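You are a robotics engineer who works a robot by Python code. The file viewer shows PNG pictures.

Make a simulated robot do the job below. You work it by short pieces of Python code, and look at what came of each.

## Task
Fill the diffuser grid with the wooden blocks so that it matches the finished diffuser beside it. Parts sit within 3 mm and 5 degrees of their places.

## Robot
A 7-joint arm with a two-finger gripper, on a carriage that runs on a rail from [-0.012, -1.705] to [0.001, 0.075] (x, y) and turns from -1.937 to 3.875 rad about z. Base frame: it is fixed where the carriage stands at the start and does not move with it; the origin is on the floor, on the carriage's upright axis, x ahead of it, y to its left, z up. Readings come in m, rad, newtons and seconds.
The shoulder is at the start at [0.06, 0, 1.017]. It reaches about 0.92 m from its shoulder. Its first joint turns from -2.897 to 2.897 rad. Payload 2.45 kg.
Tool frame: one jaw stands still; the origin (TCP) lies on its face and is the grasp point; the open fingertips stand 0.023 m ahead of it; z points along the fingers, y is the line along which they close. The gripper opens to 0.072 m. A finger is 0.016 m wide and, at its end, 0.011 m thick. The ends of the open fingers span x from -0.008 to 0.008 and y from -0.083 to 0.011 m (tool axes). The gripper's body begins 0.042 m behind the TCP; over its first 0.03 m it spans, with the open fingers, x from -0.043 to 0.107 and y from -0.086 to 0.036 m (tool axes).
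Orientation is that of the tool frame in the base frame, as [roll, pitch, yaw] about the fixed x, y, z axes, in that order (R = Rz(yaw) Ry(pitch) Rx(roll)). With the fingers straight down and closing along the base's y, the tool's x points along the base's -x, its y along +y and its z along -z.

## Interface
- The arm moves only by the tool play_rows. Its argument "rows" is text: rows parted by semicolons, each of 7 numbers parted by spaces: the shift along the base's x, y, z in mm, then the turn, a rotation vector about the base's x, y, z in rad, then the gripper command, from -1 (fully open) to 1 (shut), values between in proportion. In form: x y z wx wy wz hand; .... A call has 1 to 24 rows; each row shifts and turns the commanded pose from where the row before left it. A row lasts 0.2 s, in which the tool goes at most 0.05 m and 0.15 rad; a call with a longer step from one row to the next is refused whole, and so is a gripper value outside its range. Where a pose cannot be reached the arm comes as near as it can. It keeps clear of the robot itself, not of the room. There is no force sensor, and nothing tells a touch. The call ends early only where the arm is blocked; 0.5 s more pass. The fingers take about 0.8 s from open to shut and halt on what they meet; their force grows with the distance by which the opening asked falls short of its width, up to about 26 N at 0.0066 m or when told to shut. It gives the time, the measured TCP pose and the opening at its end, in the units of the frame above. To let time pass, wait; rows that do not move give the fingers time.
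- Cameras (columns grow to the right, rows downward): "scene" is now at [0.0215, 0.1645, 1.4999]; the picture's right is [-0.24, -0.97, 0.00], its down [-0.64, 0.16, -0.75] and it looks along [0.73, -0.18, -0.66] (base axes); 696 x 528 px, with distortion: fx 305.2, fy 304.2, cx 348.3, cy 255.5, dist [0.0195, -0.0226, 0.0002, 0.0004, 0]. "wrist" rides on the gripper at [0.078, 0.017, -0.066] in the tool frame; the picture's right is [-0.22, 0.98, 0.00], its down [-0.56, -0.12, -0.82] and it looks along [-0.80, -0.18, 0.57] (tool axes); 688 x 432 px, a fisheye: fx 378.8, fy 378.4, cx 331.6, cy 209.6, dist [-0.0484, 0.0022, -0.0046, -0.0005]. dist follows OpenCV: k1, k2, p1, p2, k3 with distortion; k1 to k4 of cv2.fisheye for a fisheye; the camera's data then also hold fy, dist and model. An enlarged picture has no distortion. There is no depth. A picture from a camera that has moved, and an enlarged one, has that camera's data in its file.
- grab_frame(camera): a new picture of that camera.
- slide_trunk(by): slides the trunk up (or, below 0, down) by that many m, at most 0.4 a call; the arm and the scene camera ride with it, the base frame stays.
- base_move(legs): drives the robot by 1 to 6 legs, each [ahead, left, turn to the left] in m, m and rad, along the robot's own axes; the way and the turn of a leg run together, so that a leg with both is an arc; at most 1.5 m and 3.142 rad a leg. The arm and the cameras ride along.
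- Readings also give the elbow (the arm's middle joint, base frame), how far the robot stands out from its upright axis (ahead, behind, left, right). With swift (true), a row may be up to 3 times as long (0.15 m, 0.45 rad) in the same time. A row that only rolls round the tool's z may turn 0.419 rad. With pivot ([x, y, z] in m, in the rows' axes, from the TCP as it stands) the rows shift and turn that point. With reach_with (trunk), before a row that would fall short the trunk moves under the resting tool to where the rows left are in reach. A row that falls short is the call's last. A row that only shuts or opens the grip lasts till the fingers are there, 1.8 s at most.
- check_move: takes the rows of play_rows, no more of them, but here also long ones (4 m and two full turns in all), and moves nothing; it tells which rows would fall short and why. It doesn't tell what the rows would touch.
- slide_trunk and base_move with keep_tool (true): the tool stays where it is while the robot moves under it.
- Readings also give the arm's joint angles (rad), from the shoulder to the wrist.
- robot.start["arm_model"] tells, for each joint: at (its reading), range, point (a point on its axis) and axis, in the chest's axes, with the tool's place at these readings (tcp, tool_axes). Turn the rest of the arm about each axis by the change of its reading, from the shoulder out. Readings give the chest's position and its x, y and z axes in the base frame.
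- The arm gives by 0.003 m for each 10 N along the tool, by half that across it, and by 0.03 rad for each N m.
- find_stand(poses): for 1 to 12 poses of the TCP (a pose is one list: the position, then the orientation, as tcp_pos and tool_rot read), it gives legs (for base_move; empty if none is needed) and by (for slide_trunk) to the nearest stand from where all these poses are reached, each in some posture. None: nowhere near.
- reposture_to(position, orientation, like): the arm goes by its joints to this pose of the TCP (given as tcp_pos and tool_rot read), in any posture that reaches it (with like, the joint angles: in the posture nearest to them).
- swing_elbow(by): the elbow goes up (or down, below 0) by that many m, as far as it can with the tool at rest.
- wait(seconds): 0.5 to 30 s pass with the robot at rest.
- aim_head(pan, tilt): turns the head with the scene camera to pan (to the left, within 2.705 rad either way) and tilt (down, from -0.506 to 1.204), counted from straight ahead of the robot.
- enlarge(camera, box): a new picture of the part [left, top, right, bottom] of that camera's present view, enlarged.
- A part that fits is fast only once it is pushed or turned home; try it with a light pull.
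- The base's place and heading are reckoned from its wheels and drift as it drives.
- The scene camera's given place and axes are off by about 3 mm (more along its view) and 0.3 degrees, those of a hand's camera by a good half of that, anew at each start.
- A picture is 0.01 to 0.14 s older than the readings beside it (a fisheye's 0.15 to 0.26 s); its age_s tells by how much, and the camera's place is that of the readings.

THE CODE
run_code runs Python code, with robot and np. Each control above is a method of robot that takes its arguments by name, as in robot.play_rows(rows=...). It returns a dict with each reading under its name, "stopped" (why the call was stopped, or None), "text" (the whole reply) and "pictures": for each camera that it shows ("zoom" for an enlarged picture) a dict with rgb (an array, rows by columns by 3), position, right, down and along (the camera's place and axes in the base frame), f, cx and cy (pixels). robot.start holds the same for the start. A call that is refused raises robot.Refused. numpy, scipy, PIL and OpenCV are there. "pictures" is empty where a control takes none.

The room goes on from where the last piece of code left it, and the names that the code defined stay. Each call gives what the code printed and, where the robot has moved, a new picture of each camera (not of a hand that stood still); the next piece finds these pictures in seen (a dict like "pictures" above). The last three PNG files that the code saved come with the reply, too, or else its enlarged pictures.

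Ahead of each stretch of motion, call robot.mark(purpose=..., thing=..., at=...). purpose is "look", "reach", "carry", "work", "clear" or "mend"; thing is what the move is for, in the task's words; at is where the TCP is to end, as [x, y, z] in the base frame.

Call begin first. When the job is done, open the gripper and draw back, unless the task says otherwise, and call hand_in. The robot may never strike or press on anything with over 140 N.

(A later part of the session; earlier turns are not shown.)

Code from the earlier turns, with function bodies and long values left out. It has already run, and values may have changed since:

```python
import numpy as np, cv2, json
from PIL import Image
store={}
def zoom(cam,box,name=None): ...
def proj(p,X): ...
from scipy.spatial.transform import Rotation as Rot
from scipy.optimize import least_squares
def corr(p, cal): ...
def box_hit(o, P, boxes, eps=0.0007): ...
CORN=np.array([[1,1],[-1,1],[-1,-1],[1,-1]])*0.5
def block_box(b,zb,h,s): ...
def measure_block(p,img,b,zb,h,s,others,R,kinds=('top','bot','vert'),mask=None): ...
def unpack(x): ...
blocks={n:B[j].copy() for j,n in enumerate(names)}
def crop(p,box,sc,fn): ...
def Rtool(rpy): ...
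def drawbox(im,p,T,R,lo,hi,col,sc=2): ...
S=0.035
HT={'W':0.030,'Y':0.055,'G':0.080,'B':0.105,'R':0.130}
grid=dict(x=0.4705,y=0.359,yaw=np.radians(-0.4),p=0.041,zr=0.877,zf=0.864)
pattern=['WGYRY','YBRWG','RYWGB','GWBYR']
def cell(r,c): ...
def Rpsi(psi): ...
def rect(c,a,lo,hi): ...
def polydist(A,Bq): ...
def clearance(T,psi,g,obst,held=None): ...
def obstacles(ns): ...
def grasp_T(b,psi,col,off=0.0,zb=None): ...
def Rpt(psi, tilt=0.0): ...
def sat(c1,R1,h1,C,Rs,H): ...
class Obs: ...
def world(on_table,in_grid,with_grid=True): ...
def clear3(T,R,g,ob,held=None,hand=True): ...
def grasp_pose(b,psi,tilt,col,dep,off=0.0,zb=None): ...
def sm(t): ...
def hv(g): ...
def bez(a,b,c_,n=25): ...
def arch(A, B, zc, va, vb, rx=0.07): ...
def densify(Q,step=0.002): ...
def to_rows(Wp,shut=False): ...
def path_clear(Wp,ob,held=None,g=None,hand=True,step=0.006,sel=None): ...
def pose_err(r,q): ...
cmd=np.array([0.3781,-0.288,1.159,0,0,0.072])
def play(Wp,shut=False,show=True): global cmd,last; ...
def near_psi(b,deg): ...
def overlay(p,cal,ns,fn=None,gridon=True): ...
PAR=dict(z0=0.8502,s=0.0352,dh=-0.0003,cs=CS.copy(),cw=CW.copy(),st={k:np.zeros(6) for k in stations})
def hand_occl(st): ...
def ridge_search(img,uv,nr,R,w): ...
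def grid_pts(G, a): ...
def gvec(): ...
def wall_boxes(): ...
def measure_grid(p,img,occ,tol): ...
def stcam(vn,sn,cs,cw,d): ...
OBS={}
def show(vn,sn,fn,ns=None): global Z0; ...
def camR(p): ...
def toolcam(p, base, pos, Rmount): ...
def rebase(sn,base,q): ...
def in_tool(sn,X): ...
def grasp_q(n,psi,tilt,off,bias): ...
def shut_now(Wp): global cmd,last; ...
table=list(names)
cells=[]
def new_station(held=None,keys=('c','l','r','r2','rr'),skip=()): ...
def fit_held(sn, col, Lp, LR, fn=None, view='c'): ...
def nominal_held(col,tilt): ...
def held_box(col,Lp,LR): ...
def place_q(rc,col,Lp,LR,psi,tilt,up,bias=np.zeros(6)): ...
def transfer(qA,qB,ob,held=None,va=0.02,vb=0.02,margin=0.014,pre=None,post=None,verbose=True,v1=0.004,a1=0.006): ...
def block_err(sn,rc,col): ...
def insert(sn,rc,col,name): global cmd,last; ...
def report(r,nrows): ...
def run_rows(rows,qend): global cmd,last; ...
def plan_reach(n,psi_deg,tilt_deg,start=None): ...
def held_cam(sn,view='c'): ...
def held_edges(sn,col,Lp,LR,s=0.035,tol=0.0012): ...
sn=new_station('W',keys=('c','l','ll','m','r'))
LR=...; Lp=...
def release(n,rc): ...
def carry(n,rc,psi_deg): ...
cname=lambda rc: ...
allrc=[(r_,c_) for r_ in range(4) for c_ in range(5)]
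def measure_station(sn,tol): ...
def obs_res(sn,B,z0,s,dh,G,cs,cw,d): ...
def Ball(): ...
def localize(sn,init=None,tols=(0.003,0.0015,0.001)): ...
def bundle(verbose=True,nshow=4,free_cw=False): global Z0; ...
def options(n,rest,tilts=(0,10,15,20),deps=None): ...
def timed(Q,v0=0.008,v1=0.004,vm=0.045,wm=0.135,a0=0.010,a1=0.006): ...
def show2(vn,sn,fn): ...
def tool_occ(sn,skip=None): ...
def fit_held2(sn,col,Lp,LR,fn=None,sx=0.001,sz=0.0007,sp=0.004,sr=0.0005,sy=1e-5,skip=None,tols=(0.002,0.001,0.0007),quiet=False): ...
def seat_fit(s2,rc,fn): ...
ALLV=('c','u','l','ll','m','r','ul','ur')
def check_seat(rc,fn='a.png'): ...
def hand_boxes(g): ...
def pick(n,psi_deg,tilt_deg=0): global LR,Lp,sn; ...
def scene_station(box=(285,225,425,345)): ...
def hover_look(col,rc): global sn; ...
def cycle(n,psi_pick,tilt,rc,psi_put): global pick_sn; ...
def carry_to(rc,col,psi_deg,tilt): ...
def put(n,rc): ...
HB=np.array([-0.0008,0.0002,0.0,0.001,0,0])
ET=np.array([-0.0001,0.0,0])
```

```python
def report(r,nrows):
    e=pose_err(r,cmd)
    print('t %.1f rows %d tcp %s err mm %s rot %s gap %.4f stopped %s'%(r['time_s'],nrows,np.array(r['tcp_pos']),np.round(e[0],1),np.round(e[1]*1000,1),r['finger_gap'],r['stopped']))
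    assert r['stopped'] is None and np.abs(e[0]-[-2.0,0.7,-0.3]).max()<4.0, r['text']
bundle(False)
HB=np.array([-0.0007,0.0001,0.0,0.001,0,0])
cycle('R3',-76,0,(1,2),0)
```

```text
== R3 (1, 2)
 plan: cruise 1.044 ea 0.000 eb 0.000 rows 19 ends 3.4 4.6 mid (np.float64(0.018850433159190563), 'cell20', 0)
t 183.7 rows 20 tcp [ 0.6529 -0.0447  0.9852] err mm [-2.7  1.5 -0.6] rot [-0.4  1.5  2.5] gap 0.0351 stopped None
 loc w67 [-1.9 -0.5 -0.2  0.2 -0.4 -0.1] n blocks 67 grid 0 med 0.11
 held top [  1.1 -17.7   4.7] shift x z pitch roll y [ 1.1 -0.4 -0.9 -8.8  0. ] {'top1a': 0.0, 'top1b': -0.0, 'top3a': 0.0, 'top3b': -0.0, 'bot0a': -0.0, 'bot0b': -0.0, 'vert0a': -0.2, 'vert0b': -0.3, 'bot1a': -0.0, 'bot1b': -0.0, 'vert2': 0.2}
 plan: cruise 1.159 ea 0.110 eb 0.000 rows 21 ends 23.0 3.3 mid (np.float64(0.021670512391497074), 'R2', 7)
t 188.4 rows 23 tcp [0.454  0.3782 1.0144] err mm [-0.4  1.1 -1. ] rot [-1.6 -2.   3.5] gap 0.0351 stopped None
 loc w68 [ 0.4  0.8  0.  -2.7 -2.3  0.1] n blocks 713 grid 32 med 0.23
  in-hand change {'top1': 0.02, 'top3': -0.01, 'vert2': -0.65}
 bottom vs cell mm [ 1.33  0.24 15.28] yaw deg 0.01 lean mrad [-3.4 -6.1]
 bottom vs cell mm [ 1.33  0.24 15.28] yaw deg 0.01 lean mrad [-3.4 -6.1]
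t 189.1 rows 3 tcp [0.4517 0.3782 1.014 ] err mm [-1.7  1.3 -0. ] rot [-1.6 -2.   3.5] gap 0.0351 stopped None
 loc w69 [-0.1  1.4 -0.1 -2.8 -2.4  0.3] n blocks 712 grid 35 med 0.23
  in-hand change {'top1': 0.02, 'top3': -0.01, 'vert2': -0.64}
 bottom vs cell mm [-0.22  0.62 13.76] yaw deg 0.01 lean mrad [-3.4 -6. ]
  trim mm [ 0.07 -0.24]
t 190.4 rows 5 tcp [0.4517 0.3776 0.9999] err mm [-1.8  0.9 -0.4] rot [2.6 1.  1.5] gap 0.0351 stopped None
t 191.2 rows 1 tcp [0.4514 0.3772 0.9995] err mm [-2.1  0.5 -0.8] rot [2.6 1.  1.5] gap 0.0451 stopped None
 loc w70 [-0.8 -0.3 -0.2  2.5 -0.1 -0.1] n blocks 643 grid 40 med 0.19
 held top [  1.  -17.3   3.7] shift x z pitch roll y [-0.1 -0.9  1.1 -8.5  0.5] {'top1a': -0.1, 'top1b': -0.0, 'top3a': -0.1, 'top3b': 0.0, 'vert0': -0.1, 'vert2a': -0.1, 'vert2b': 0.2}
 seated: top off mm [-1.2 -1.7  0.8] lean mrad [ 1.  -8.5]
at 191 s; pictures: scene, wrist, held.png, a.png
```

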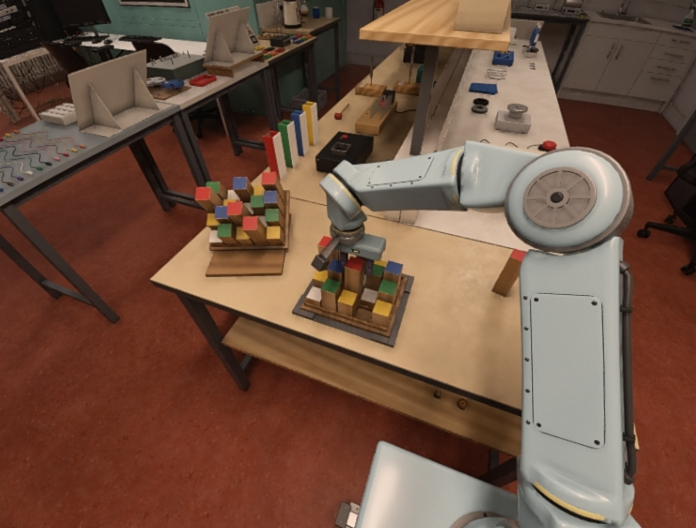

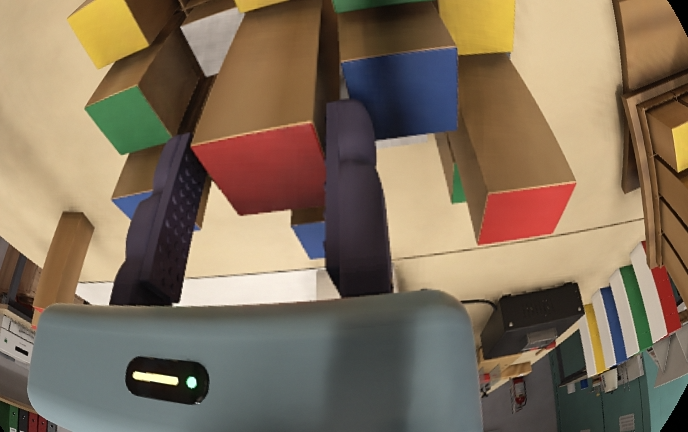

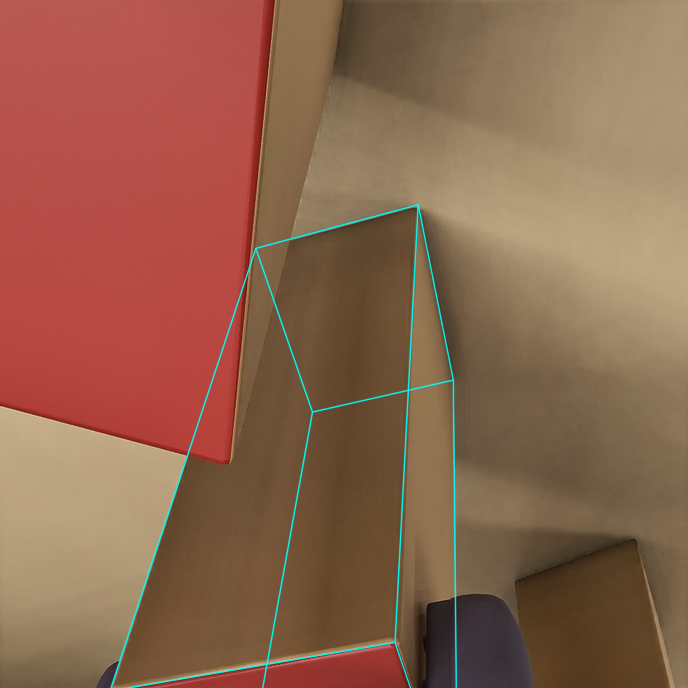

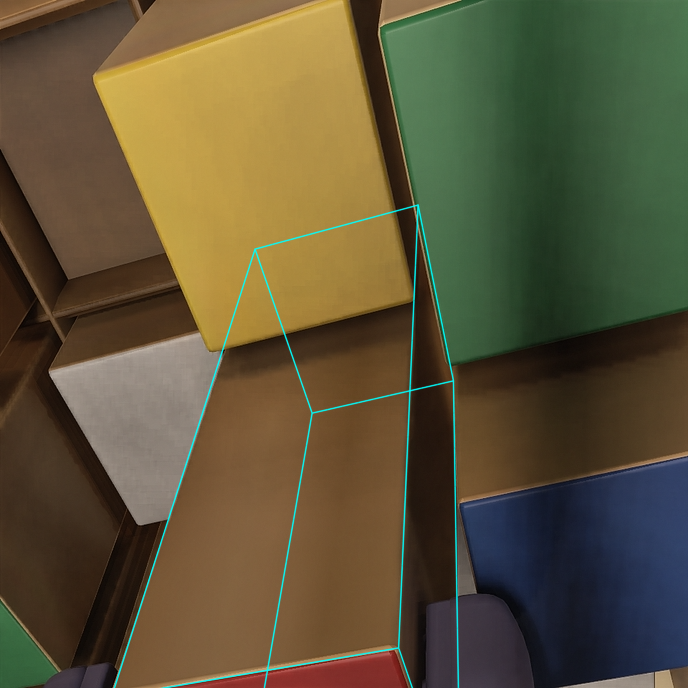

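```python
OBS.pop('w70',None); blocks['R_12'][:2]=cell(1,2)+[0,-0.0005]
cycle('R2',-15,0,(3,4),0)
```

```text
== R2 (3, 4)
 plan: cruise 1.043 ea 0.000 eb 0.000 rows 16 ends 1.4 4.0 mid (np.float64(0.01736528828000662), 'cell12', 0)
t 195.4 rows 17 tcp [0.6247 0.0297 0.9838] err mm [-2.9 -0.6 -2. ] rot [ 0.8  0.8 -2.9] gap 0.0355 stopped None
 loc w71 [ 0.  0. -0.  0.  0.  0.] n blocks 0 grid 0 med 0.00
 held top [ -1.1 -17.7   4.1] shift x z pitch roll y [ -1.1  -0.9  -2.1 -11.3   0. ] {'top1a': 0.0, 'top1b': -0.0, 'top3a': 0.0, 'top3b': -0.0, 'bot0a': 0.1, 'bot0b': 0.0, 'vert0': -0.2, 'bot1a': -0.0, 'bot1b': -0.1, 'vert2a': 0.3, 'vert2b': 0.1}
 plan: cruise 1.129 ea 0.000 eb 0.000 rows 17 ends 63.7 3.3 mid (np.float64(0.017968875421432946), 'cell24', 7)
t 199.3 rows 19 tcp [0.5315 0.2947 1.0138] err mm [-2.1  0.4 -1. ] rot [-0.6 -1.   0.5] gap 0.0355 stopped None
 loc w72 [-0.5  0.2  0.1  0.2  0.  -0.1] n blocks 456 grid 0 med 0.19
  in-hand change {'top1': 0.02, 'top3': 0.03, 'vert2': -0.52}
 bottom vs cell mm [ 0.07 -0.02 15.33] yaw deg -0.01 lean mrad [ -2.6 -11.5]
 bottom vs cell mm [ 0.07 -0.02 15.33] yaw deg -0.01 lean mrad [ -2.6 -11.5]
  trim mm [-0.1   0.01]
t 200.6 rows 5 tcp [0.5318 0.2946 0.9984] err mm [-1.7  0.3 -1.2] rot [ 0.6 -1.   0.5] gap 0.0355 stopped None
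t 201.2 rows 1 tcp [0.5312 0.2958 0.9988] err mm [-2.3  1.5 -0.8] rot [-0.6  1.   0.5] gap 0.0453 stopped None
 loc w73 [-0.6  0.4 -0.7  0.   2.3 -0.8] n blocks 465 grid 0 med 0.20
 held top [ -1.4 -16.8   3.2] shift x z pitch roll y [-0.3 -0.8 -1.2 -2.3  0.9] {'top1a': -0.0, 'top1b': 0.0, 'top3a': -0.0, 'top3b': 0.0, 'vert0': -0.0}
 seated: top off mm [-0.1 -0.5  0.1] lean mrad [-1.2 -2.3]
at 201 s; pictures: scene, wrist, held.png, a.png
```

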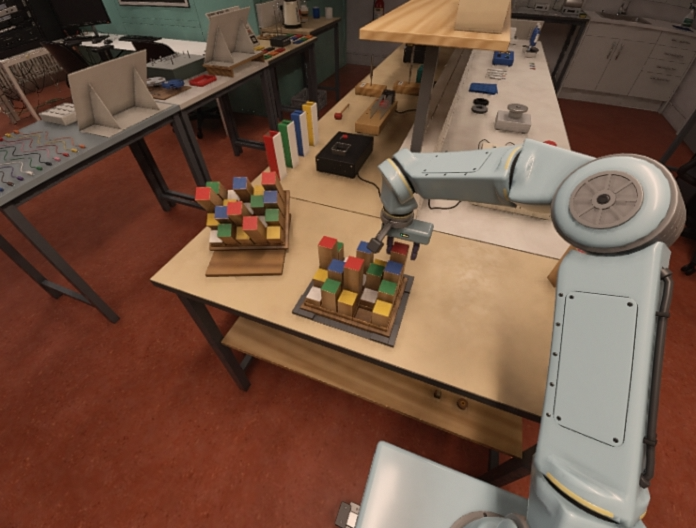

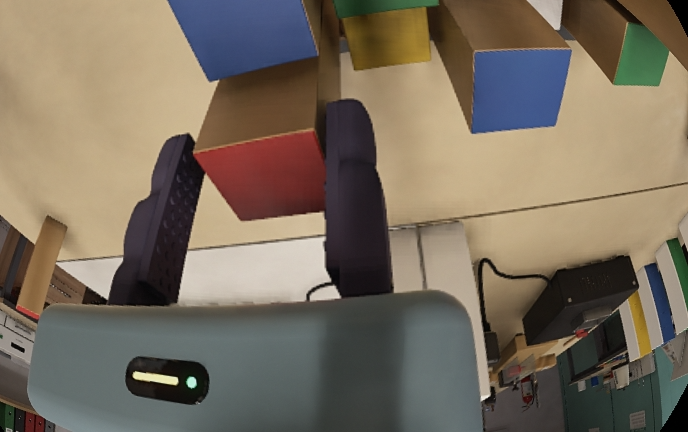

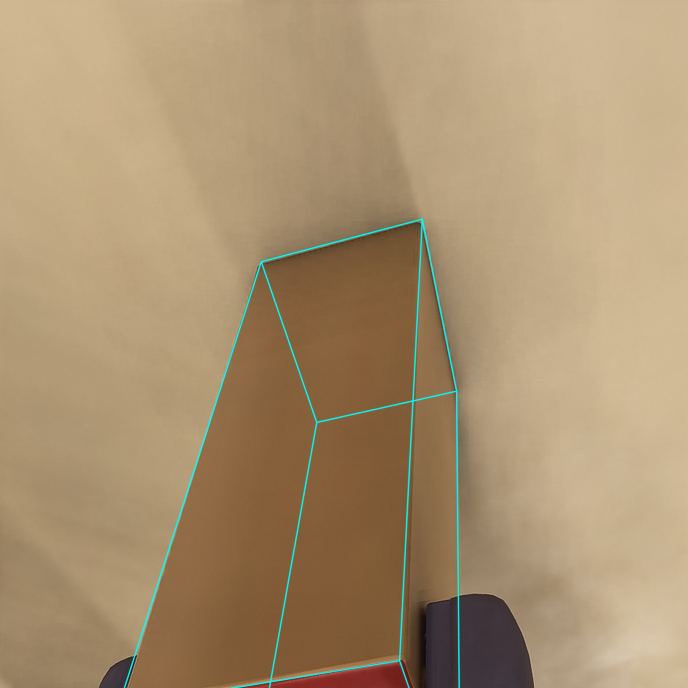

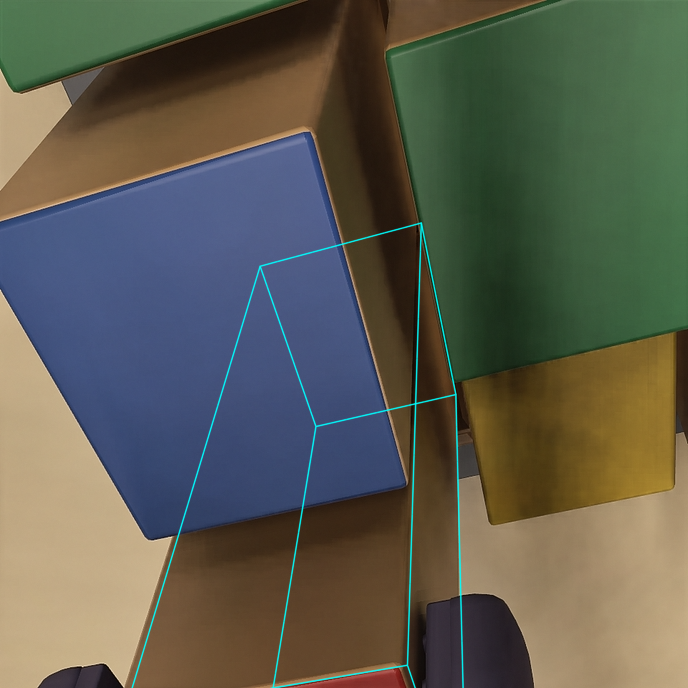

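```python
OBS.pop('w73',None)
pick('R4',25,0); pick_sn=sn
carry('R4',(0,3),0)
Lp,LR=fit_held2(sn,'R',Lp,LR,fn='hover.png',sx=0.0002,sz=0.0002,sp=0.002,sr=0.005,tols=(0.0015,0.0008)); block_err(sn,(0,3),'R'); show2(sn+'_u',sn,'b.png')
```

```text
plan: cruise 1.043 ea 0.000 eb 0.000 rows 17 ends 1.5 3.5 mid (np.float64(0.016827239091917315), 'cell34', 0)
t 205.8 rows 18 tcp [ 0.691  -0.1113  0.986 ] err mm [-4.1 -0.1  0.2] rot [ 1.5  2.9 -4.1] gap 0.0351 stopped None
 loc w74 [ 0.  0.  0.  0.  0. -0.] n blocks 0 grid 0 med 0.00
 held top [ -1.5 -17.6   5.7] shift x z pitch roll y [-1.5  0.7 -0.3  2.3  0. ] {'top1a': -0.0, 'top1b': -0.1, 'top3a': -0.1, 'top3b': -0.1, 'bot0a': -0.1, 'bot0b': -0.1, 'vert0a': -0.1, 'vert0b': -0.3, 'bot1a': -0.0, 'bot1b': -0.0, 'vert2a': 0.3, 'vert2b': -0.1}
 plan: cruise 1.155 ea 0.000 eb 0.000 rows 22 ends 109.4 3.5 mid (np.float64(0.027160753124323023), 'cell12', 7)
t 210.6 rows 24 tcp [0.4085 0.3389 1.0165] err mm [-2.1  1.2  0.1] rot [-0.6 -2.  -1.5] gap 0.0351 stopped None
 loc w75 [-0.2  0.8  0.2  0.1 -2.7 -1.1] n blocks 521 grid 37 med 0.30
  in-hand change {'top1': 0.05, 'top3': -0.06, 'vert2': 0.0}
 bottom vs cell mm [ 0.8   0.55 15.42] yaw deg -0.06 lean mrad [-4.   2.3]
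 held top [ -1.5 -17.6   5.7] shift x z pitch roll y [-0.  -0.  -0.   0.3  0. ] {'top1a': -0.0, 'top1b': -0.1, 'top3a': -0.0, 'top3b': -0.1, 'bot0a': -0.0, 'bot0b': -0.1, 'vert0a': -0.2, 'vert0b': -0.4, 'bot1a': -0.0, 'bot1b': -0.0, 'vert2a': 0.4, 'vert2b': -0.0}
 bottom vs cell mm [ 0.85  0.51 15.42] yaw deg -0.06 lean mrad [-4.   2.6]
at 211 s; pictures: scene, wrist, held.png, hover.png, b.png
```

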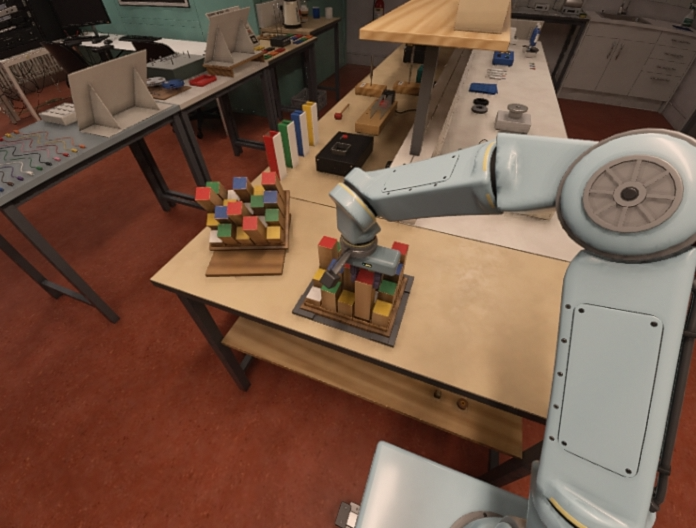

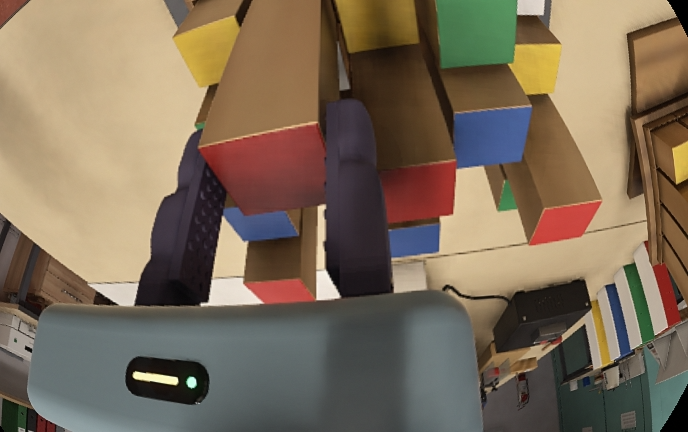

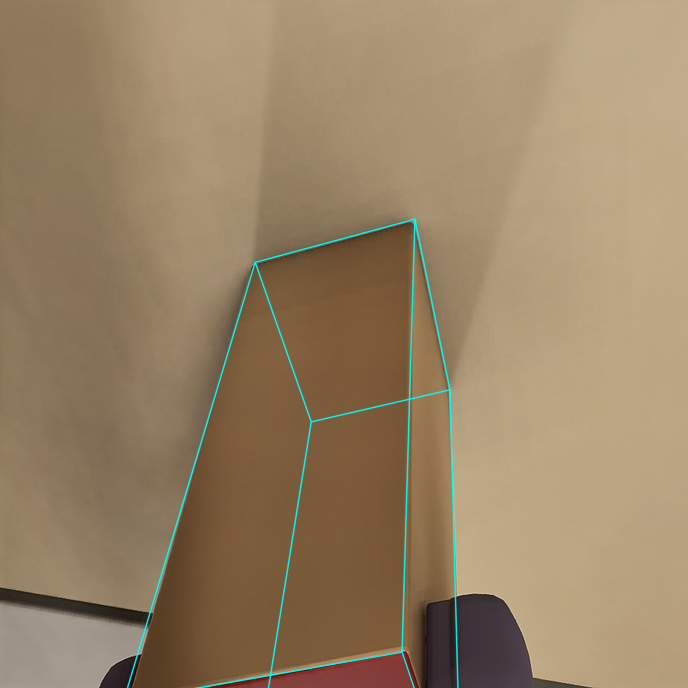

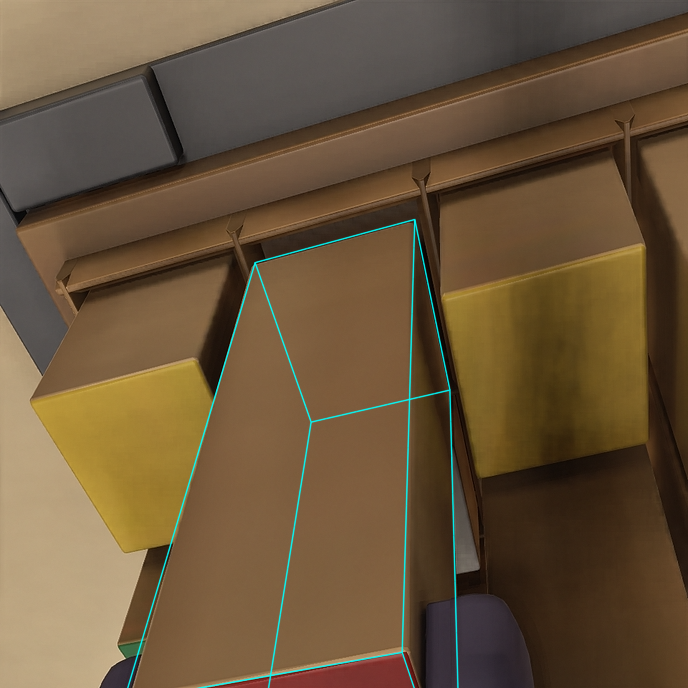

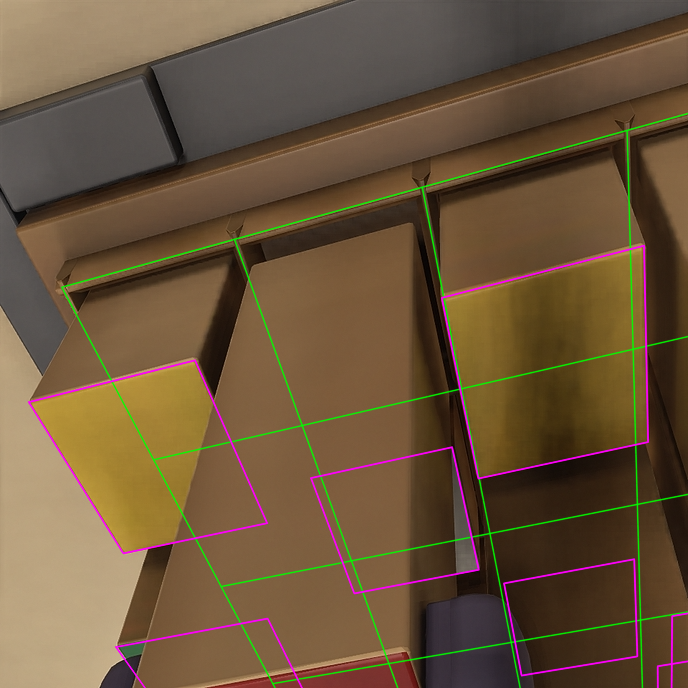

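```python
put('R4',(0,3))
q0=cmd.copy(); q1=q0+[0,0.003,0.005,0,0,0]; q2=q1+[0,0,0.03,0,0,0]; qe=np.array([0.39,0.02,1.12,0,0,0.072])
P=bez(q2[:3],q2[:3]+[0,0,0.075],qe[:3],40); f=sm(np.linspace(0,1,40)*1.2)
Wp=timed(np.vstack([q0,q1,np.c_[P,q2[3:]+np.outer(f,qe[3:]-q2[3:])]]))
print(len(Wp),path_clear(Wp,world([],cells),sel=lambda q:np.linalg.norm(q[:2]-q1[:2])>0.005))
robot.mark(purpose='clear',thing='filled diffuser grid',at=[float(v) for v in qe[:3]])
r=robot.play_rows(rows='; '.join(to_rows(Wp))); last=r; cmd=Wp[-1].copy(); print(r['text'])
```

```text
bottom vs cell mm [ 0.85  0.51 15.42] yaw deg -0.06 lean mrad [-4.   2.6]
  trim mm [-0.59 -0.29]
t 212.0 rows 5 tcp [0.4064 0.3394 1.0018] err mm [-3.6  2.   0.6] rot [-0.6 -2.  -1.5] gap 0.0351 stopped None
t 212.6 rows 1 tcp [0.4064 0.3394 1.0018] err mm [-3.6  2.   0.6] rot [-0.6 -2.  -1.5] gap 0.0451 stopped None
 loc w76 [-0.8  0.8  0.5  0.8 -3.6 -1.6] n blocks 482 grid 38 med 0.30
 held top [ -1.2 -17.8   5.5] shift x z pitch roll y [ 0.3 -0.2  2.9 -0.9 -0.2] {'top1a': -0.0, 'top1b': -0.0, 'top3a': -0.0, 'top3b': -0.0, 'vert0a': -0.0, 'vert0b': 0.0, 'vert2a': 0.0, 'vert2b': 0.0}
 seated: top off mm [-1.2  0.4  0.7] lean mrad [ 2.9 -1. ]
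15 (np.float64(0.030911053201922126), 'cell12', 0, array([0.41 , 0.335, 1.049]))
time_s: 215.8
tcp_pos: [0.3879, 0.0196, 1.1176]
tool_rot: [3.139, 0.003, 3.139]
finger_gap: 0.0704
joint angles: [0.946, -0.054, 0.969, 2.107, -0.293, 1.251, -0.349]
elbow: [0.0886, 0.0184, 1.4253]
joints allow a turn about the tool's z of: [5.76, -2.618]
trunk travel left (down, up): [-0.5, 0.09]
robot x, y, heading: [-0.0019, -0.0028, 0.004]
stands out: [0.444, 0.228, 0.285, 1.916]
chest position: [-0.0006, -0.0001, 1.0157]
chest axes: [[1.0, 0.0, 0.0001], [0.0, 1.0, -0.0001], [-0.0001, 0.0001, 1.0]]
head pan, tilt: [0.351, 0.801]
at 216 s; pictures: scene, wrist, a.png
```

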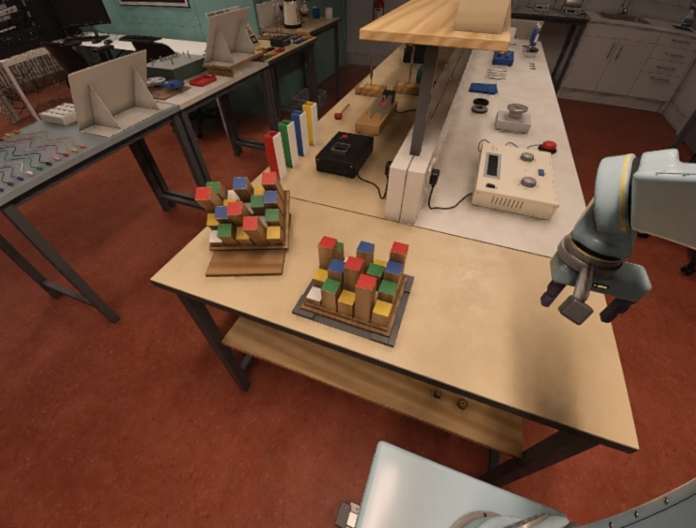

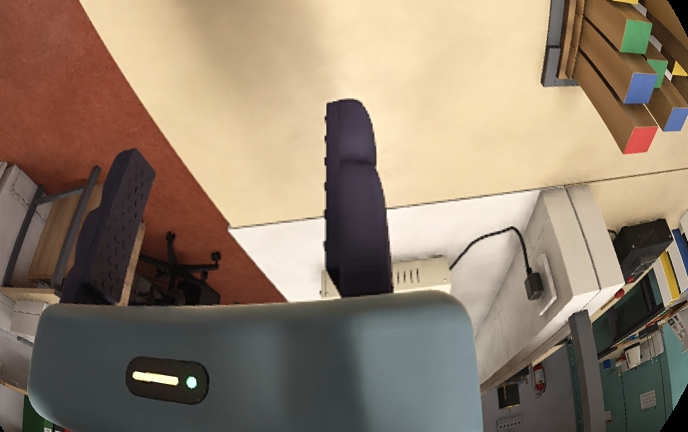

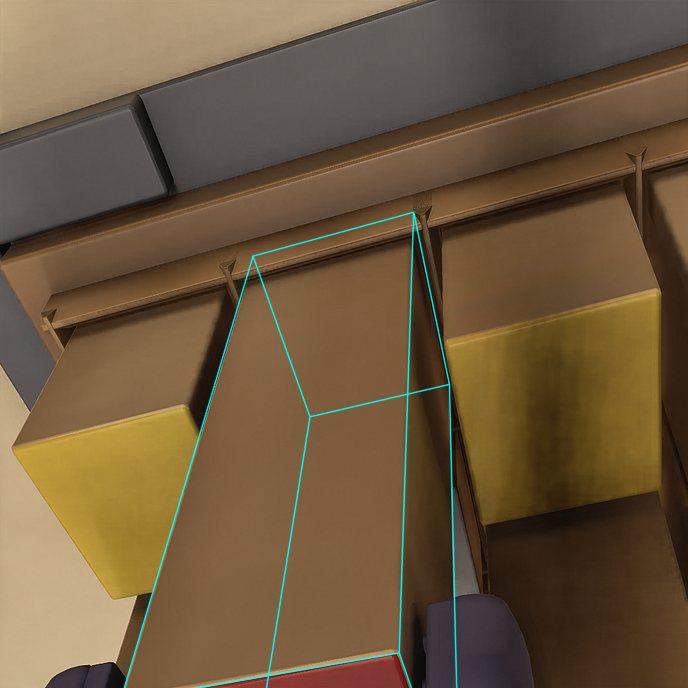

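```python
k=scene_station((292,228,424,334)); bundle(nshow=1)
q=stcam(k+'_g',k,PAR['cs'],PAR['cw'],PAR['st'][k]); im=np.ascontiguousarray(store[k+'_g']['rgb'].copy())
bx={rc:block_box([*cell(*rc),grid['yaw']],grid['zf'],HT[pattern[rc[0]][rc[1]]],S) for rc in allrc}
for rc,(c_,R_,h_) in bx.items():
    for i in range(4):
        P=np.linspace(np.r_[CORN[i]*S,h_[2]],np.r_[CORN[(i+1)%4]*S,h_[2]],40)@R_.T+c_
        for u,v in proj(q,P[~box_hit(q['position'],P,[b for m,b in bx.items() if m!=rc],0)]): im[int(round(v)),int(round(u))]=(0,255,255)
Image.fromarray(im).save('a.png')
# fit the finished diffuser's pose from top faces picked by eye, then read the colour at every predicted top face
ref=corr(store['s1_ref2'],PAR['cs'])
known={(0,1):(225,372),(0,3):(378,329),(0,4):(516,385),(1,2):(286,239),(1,4):(507,281),(2,0):(100,153),(2,4):(497,172),(3,2):(317,90),(3,4):(487,60)}
loc=lambda rc:np.array([(rc[0]-1.5)*.041,(2-rc[1])*.041,HT[pattern[rc[0]][rc[1]]]])
Pk=np.array([loc(rc) for rc in known]); Uk=np.array(list(known.values()),float)
f=lambda d:(proj(ref,Pk@Rot.from_euler('xyz',d[3:]).as_matrix().T+d[:3])-Uk).ravel()
so=least_squares(f,[0.55,0.7,0.92,0,-0.6,0.35]); print('model pose',so.x,'max px',np.abs(so.fun).max())
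im=np.ascontiguousarray(store['s1_ref2']['rgb'].copy()); Rr=Rot.from_euler('xyz',so.x[3:]).as_matrix()
for rc in allrc:
    u,v=proj(ref,Rr@loc(rc)+so.x[:3])[0]; cv2.putText(im,'%s%d%d'%(pattern[rc[0]][rc[1]],*rc),(int(u)-18,int(v)+5),0,0.55,(0,0,0),2)
Image.fromarray(im).save('b.png')
e=zoom('scene',[190,168,300,256]); print('model picture change',np.abs(e['rgb'].astype(float)-store['s1_ref2']['rgb']).mean())
e=zoom('wrist',[530,0,688,160]); Image.fromarray(e['rgb']).save('c.png')
```

```text
loc s4 [-0.7 -0.5 -2.3  1.3 -2.8 -0.4] n blocks 481 grid 36 med 0.40
[('s4', 517, 0.23)]
z0 s dh [ 0.8506  0.0354 -0.0004] grid [ 0.4733  0.3606 -0.0061  0.041   0.8772  0.8655  0.004 ]
  st s4 [ 0.1 -0.  -0.2 -0.1 -0.2 -0.1]
{'W_00': ([0.8, -0.5], -0.1), 'W_31': ([-0.0, -0.6], -0.0), 'W_22': ([0.6, -0.5], -0.0), 'W_13': ([0.8, -0.4], 0.0), 'Y_10': ([0.5, -0.3], 0.1), 'Y_33': ([-0.2, 0.3], 0.3), 'Y_02': ([0.8, 0.0], 0.3), 'Y_21': ([0.1, -0.7], 0.2), 'Y_04': ([0.9, -0.2], 0.1), 'G_01': ([0.4, -0.5], 0.0), 'G_30': ([0.6, -0.5], -0.1), 'G_14': ([0.8, 0.5], -0.0), 'G_23': ([0.7, 0.4], -0.0), 'B_11': ([-0.1, -0.5], 0.1), 'B_32': ([-0.0, -0.4], -0.2), 'B_24': ([-0.1, 0.5], -0.1), 'R_20': ([0.5, -0.5], -0.2), 'R_12': ([-0.1, 0.3], 0.1), 'R_34': ([0.2, 0.1], -0.2), 'R_03': ([0.1, -0.3], -0.1)}
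model pose [ 0.5803  0.7282  0.9176 -0.0008 -0.5204  0.382 ] max px 1.0483749837908363
model picture change 1.4270988710479366
at 216 s; pictures: a.png, b.png, c.png
```

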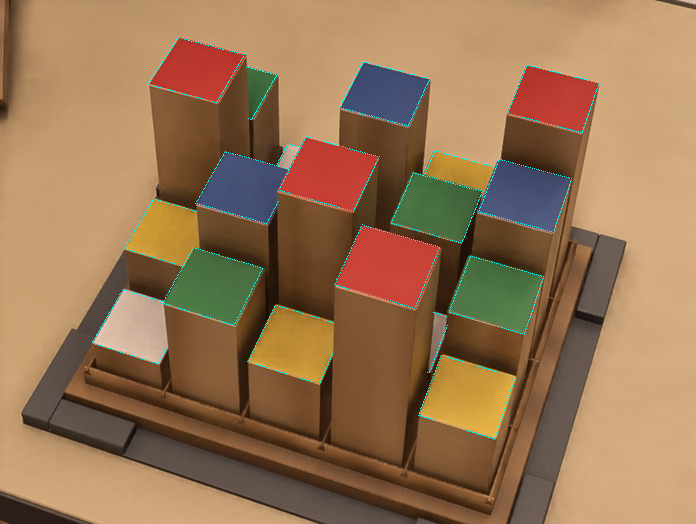

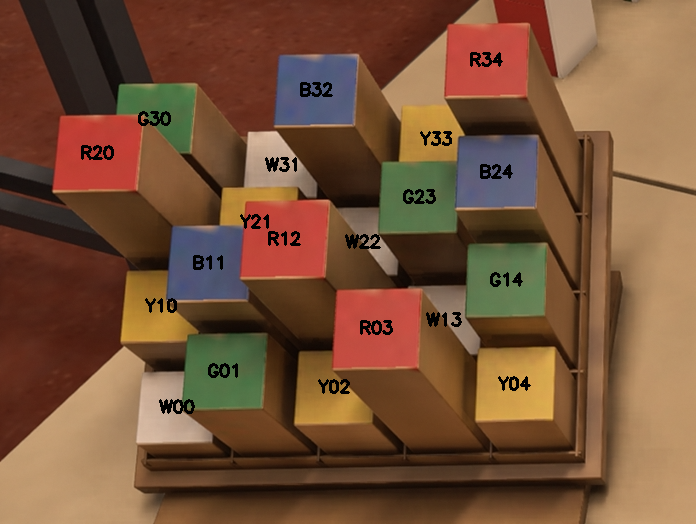

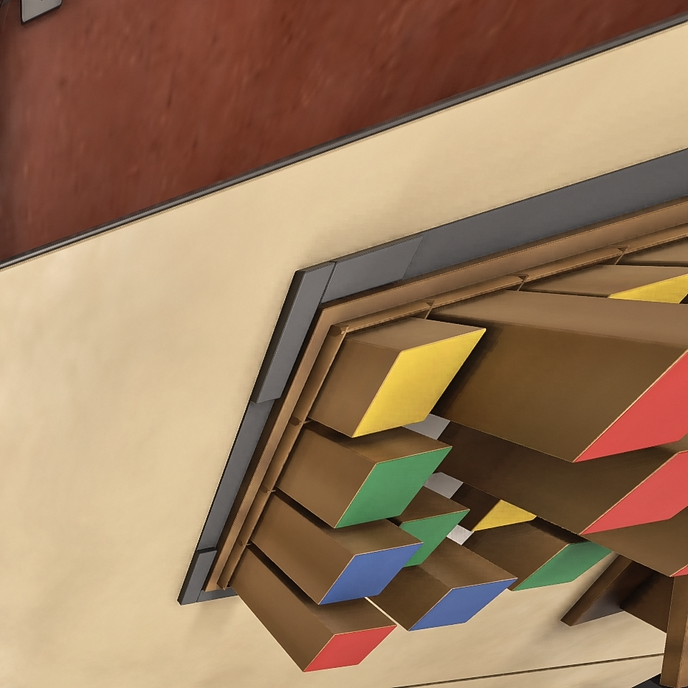

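Request:
hand_in()

```text
Handed in.
```

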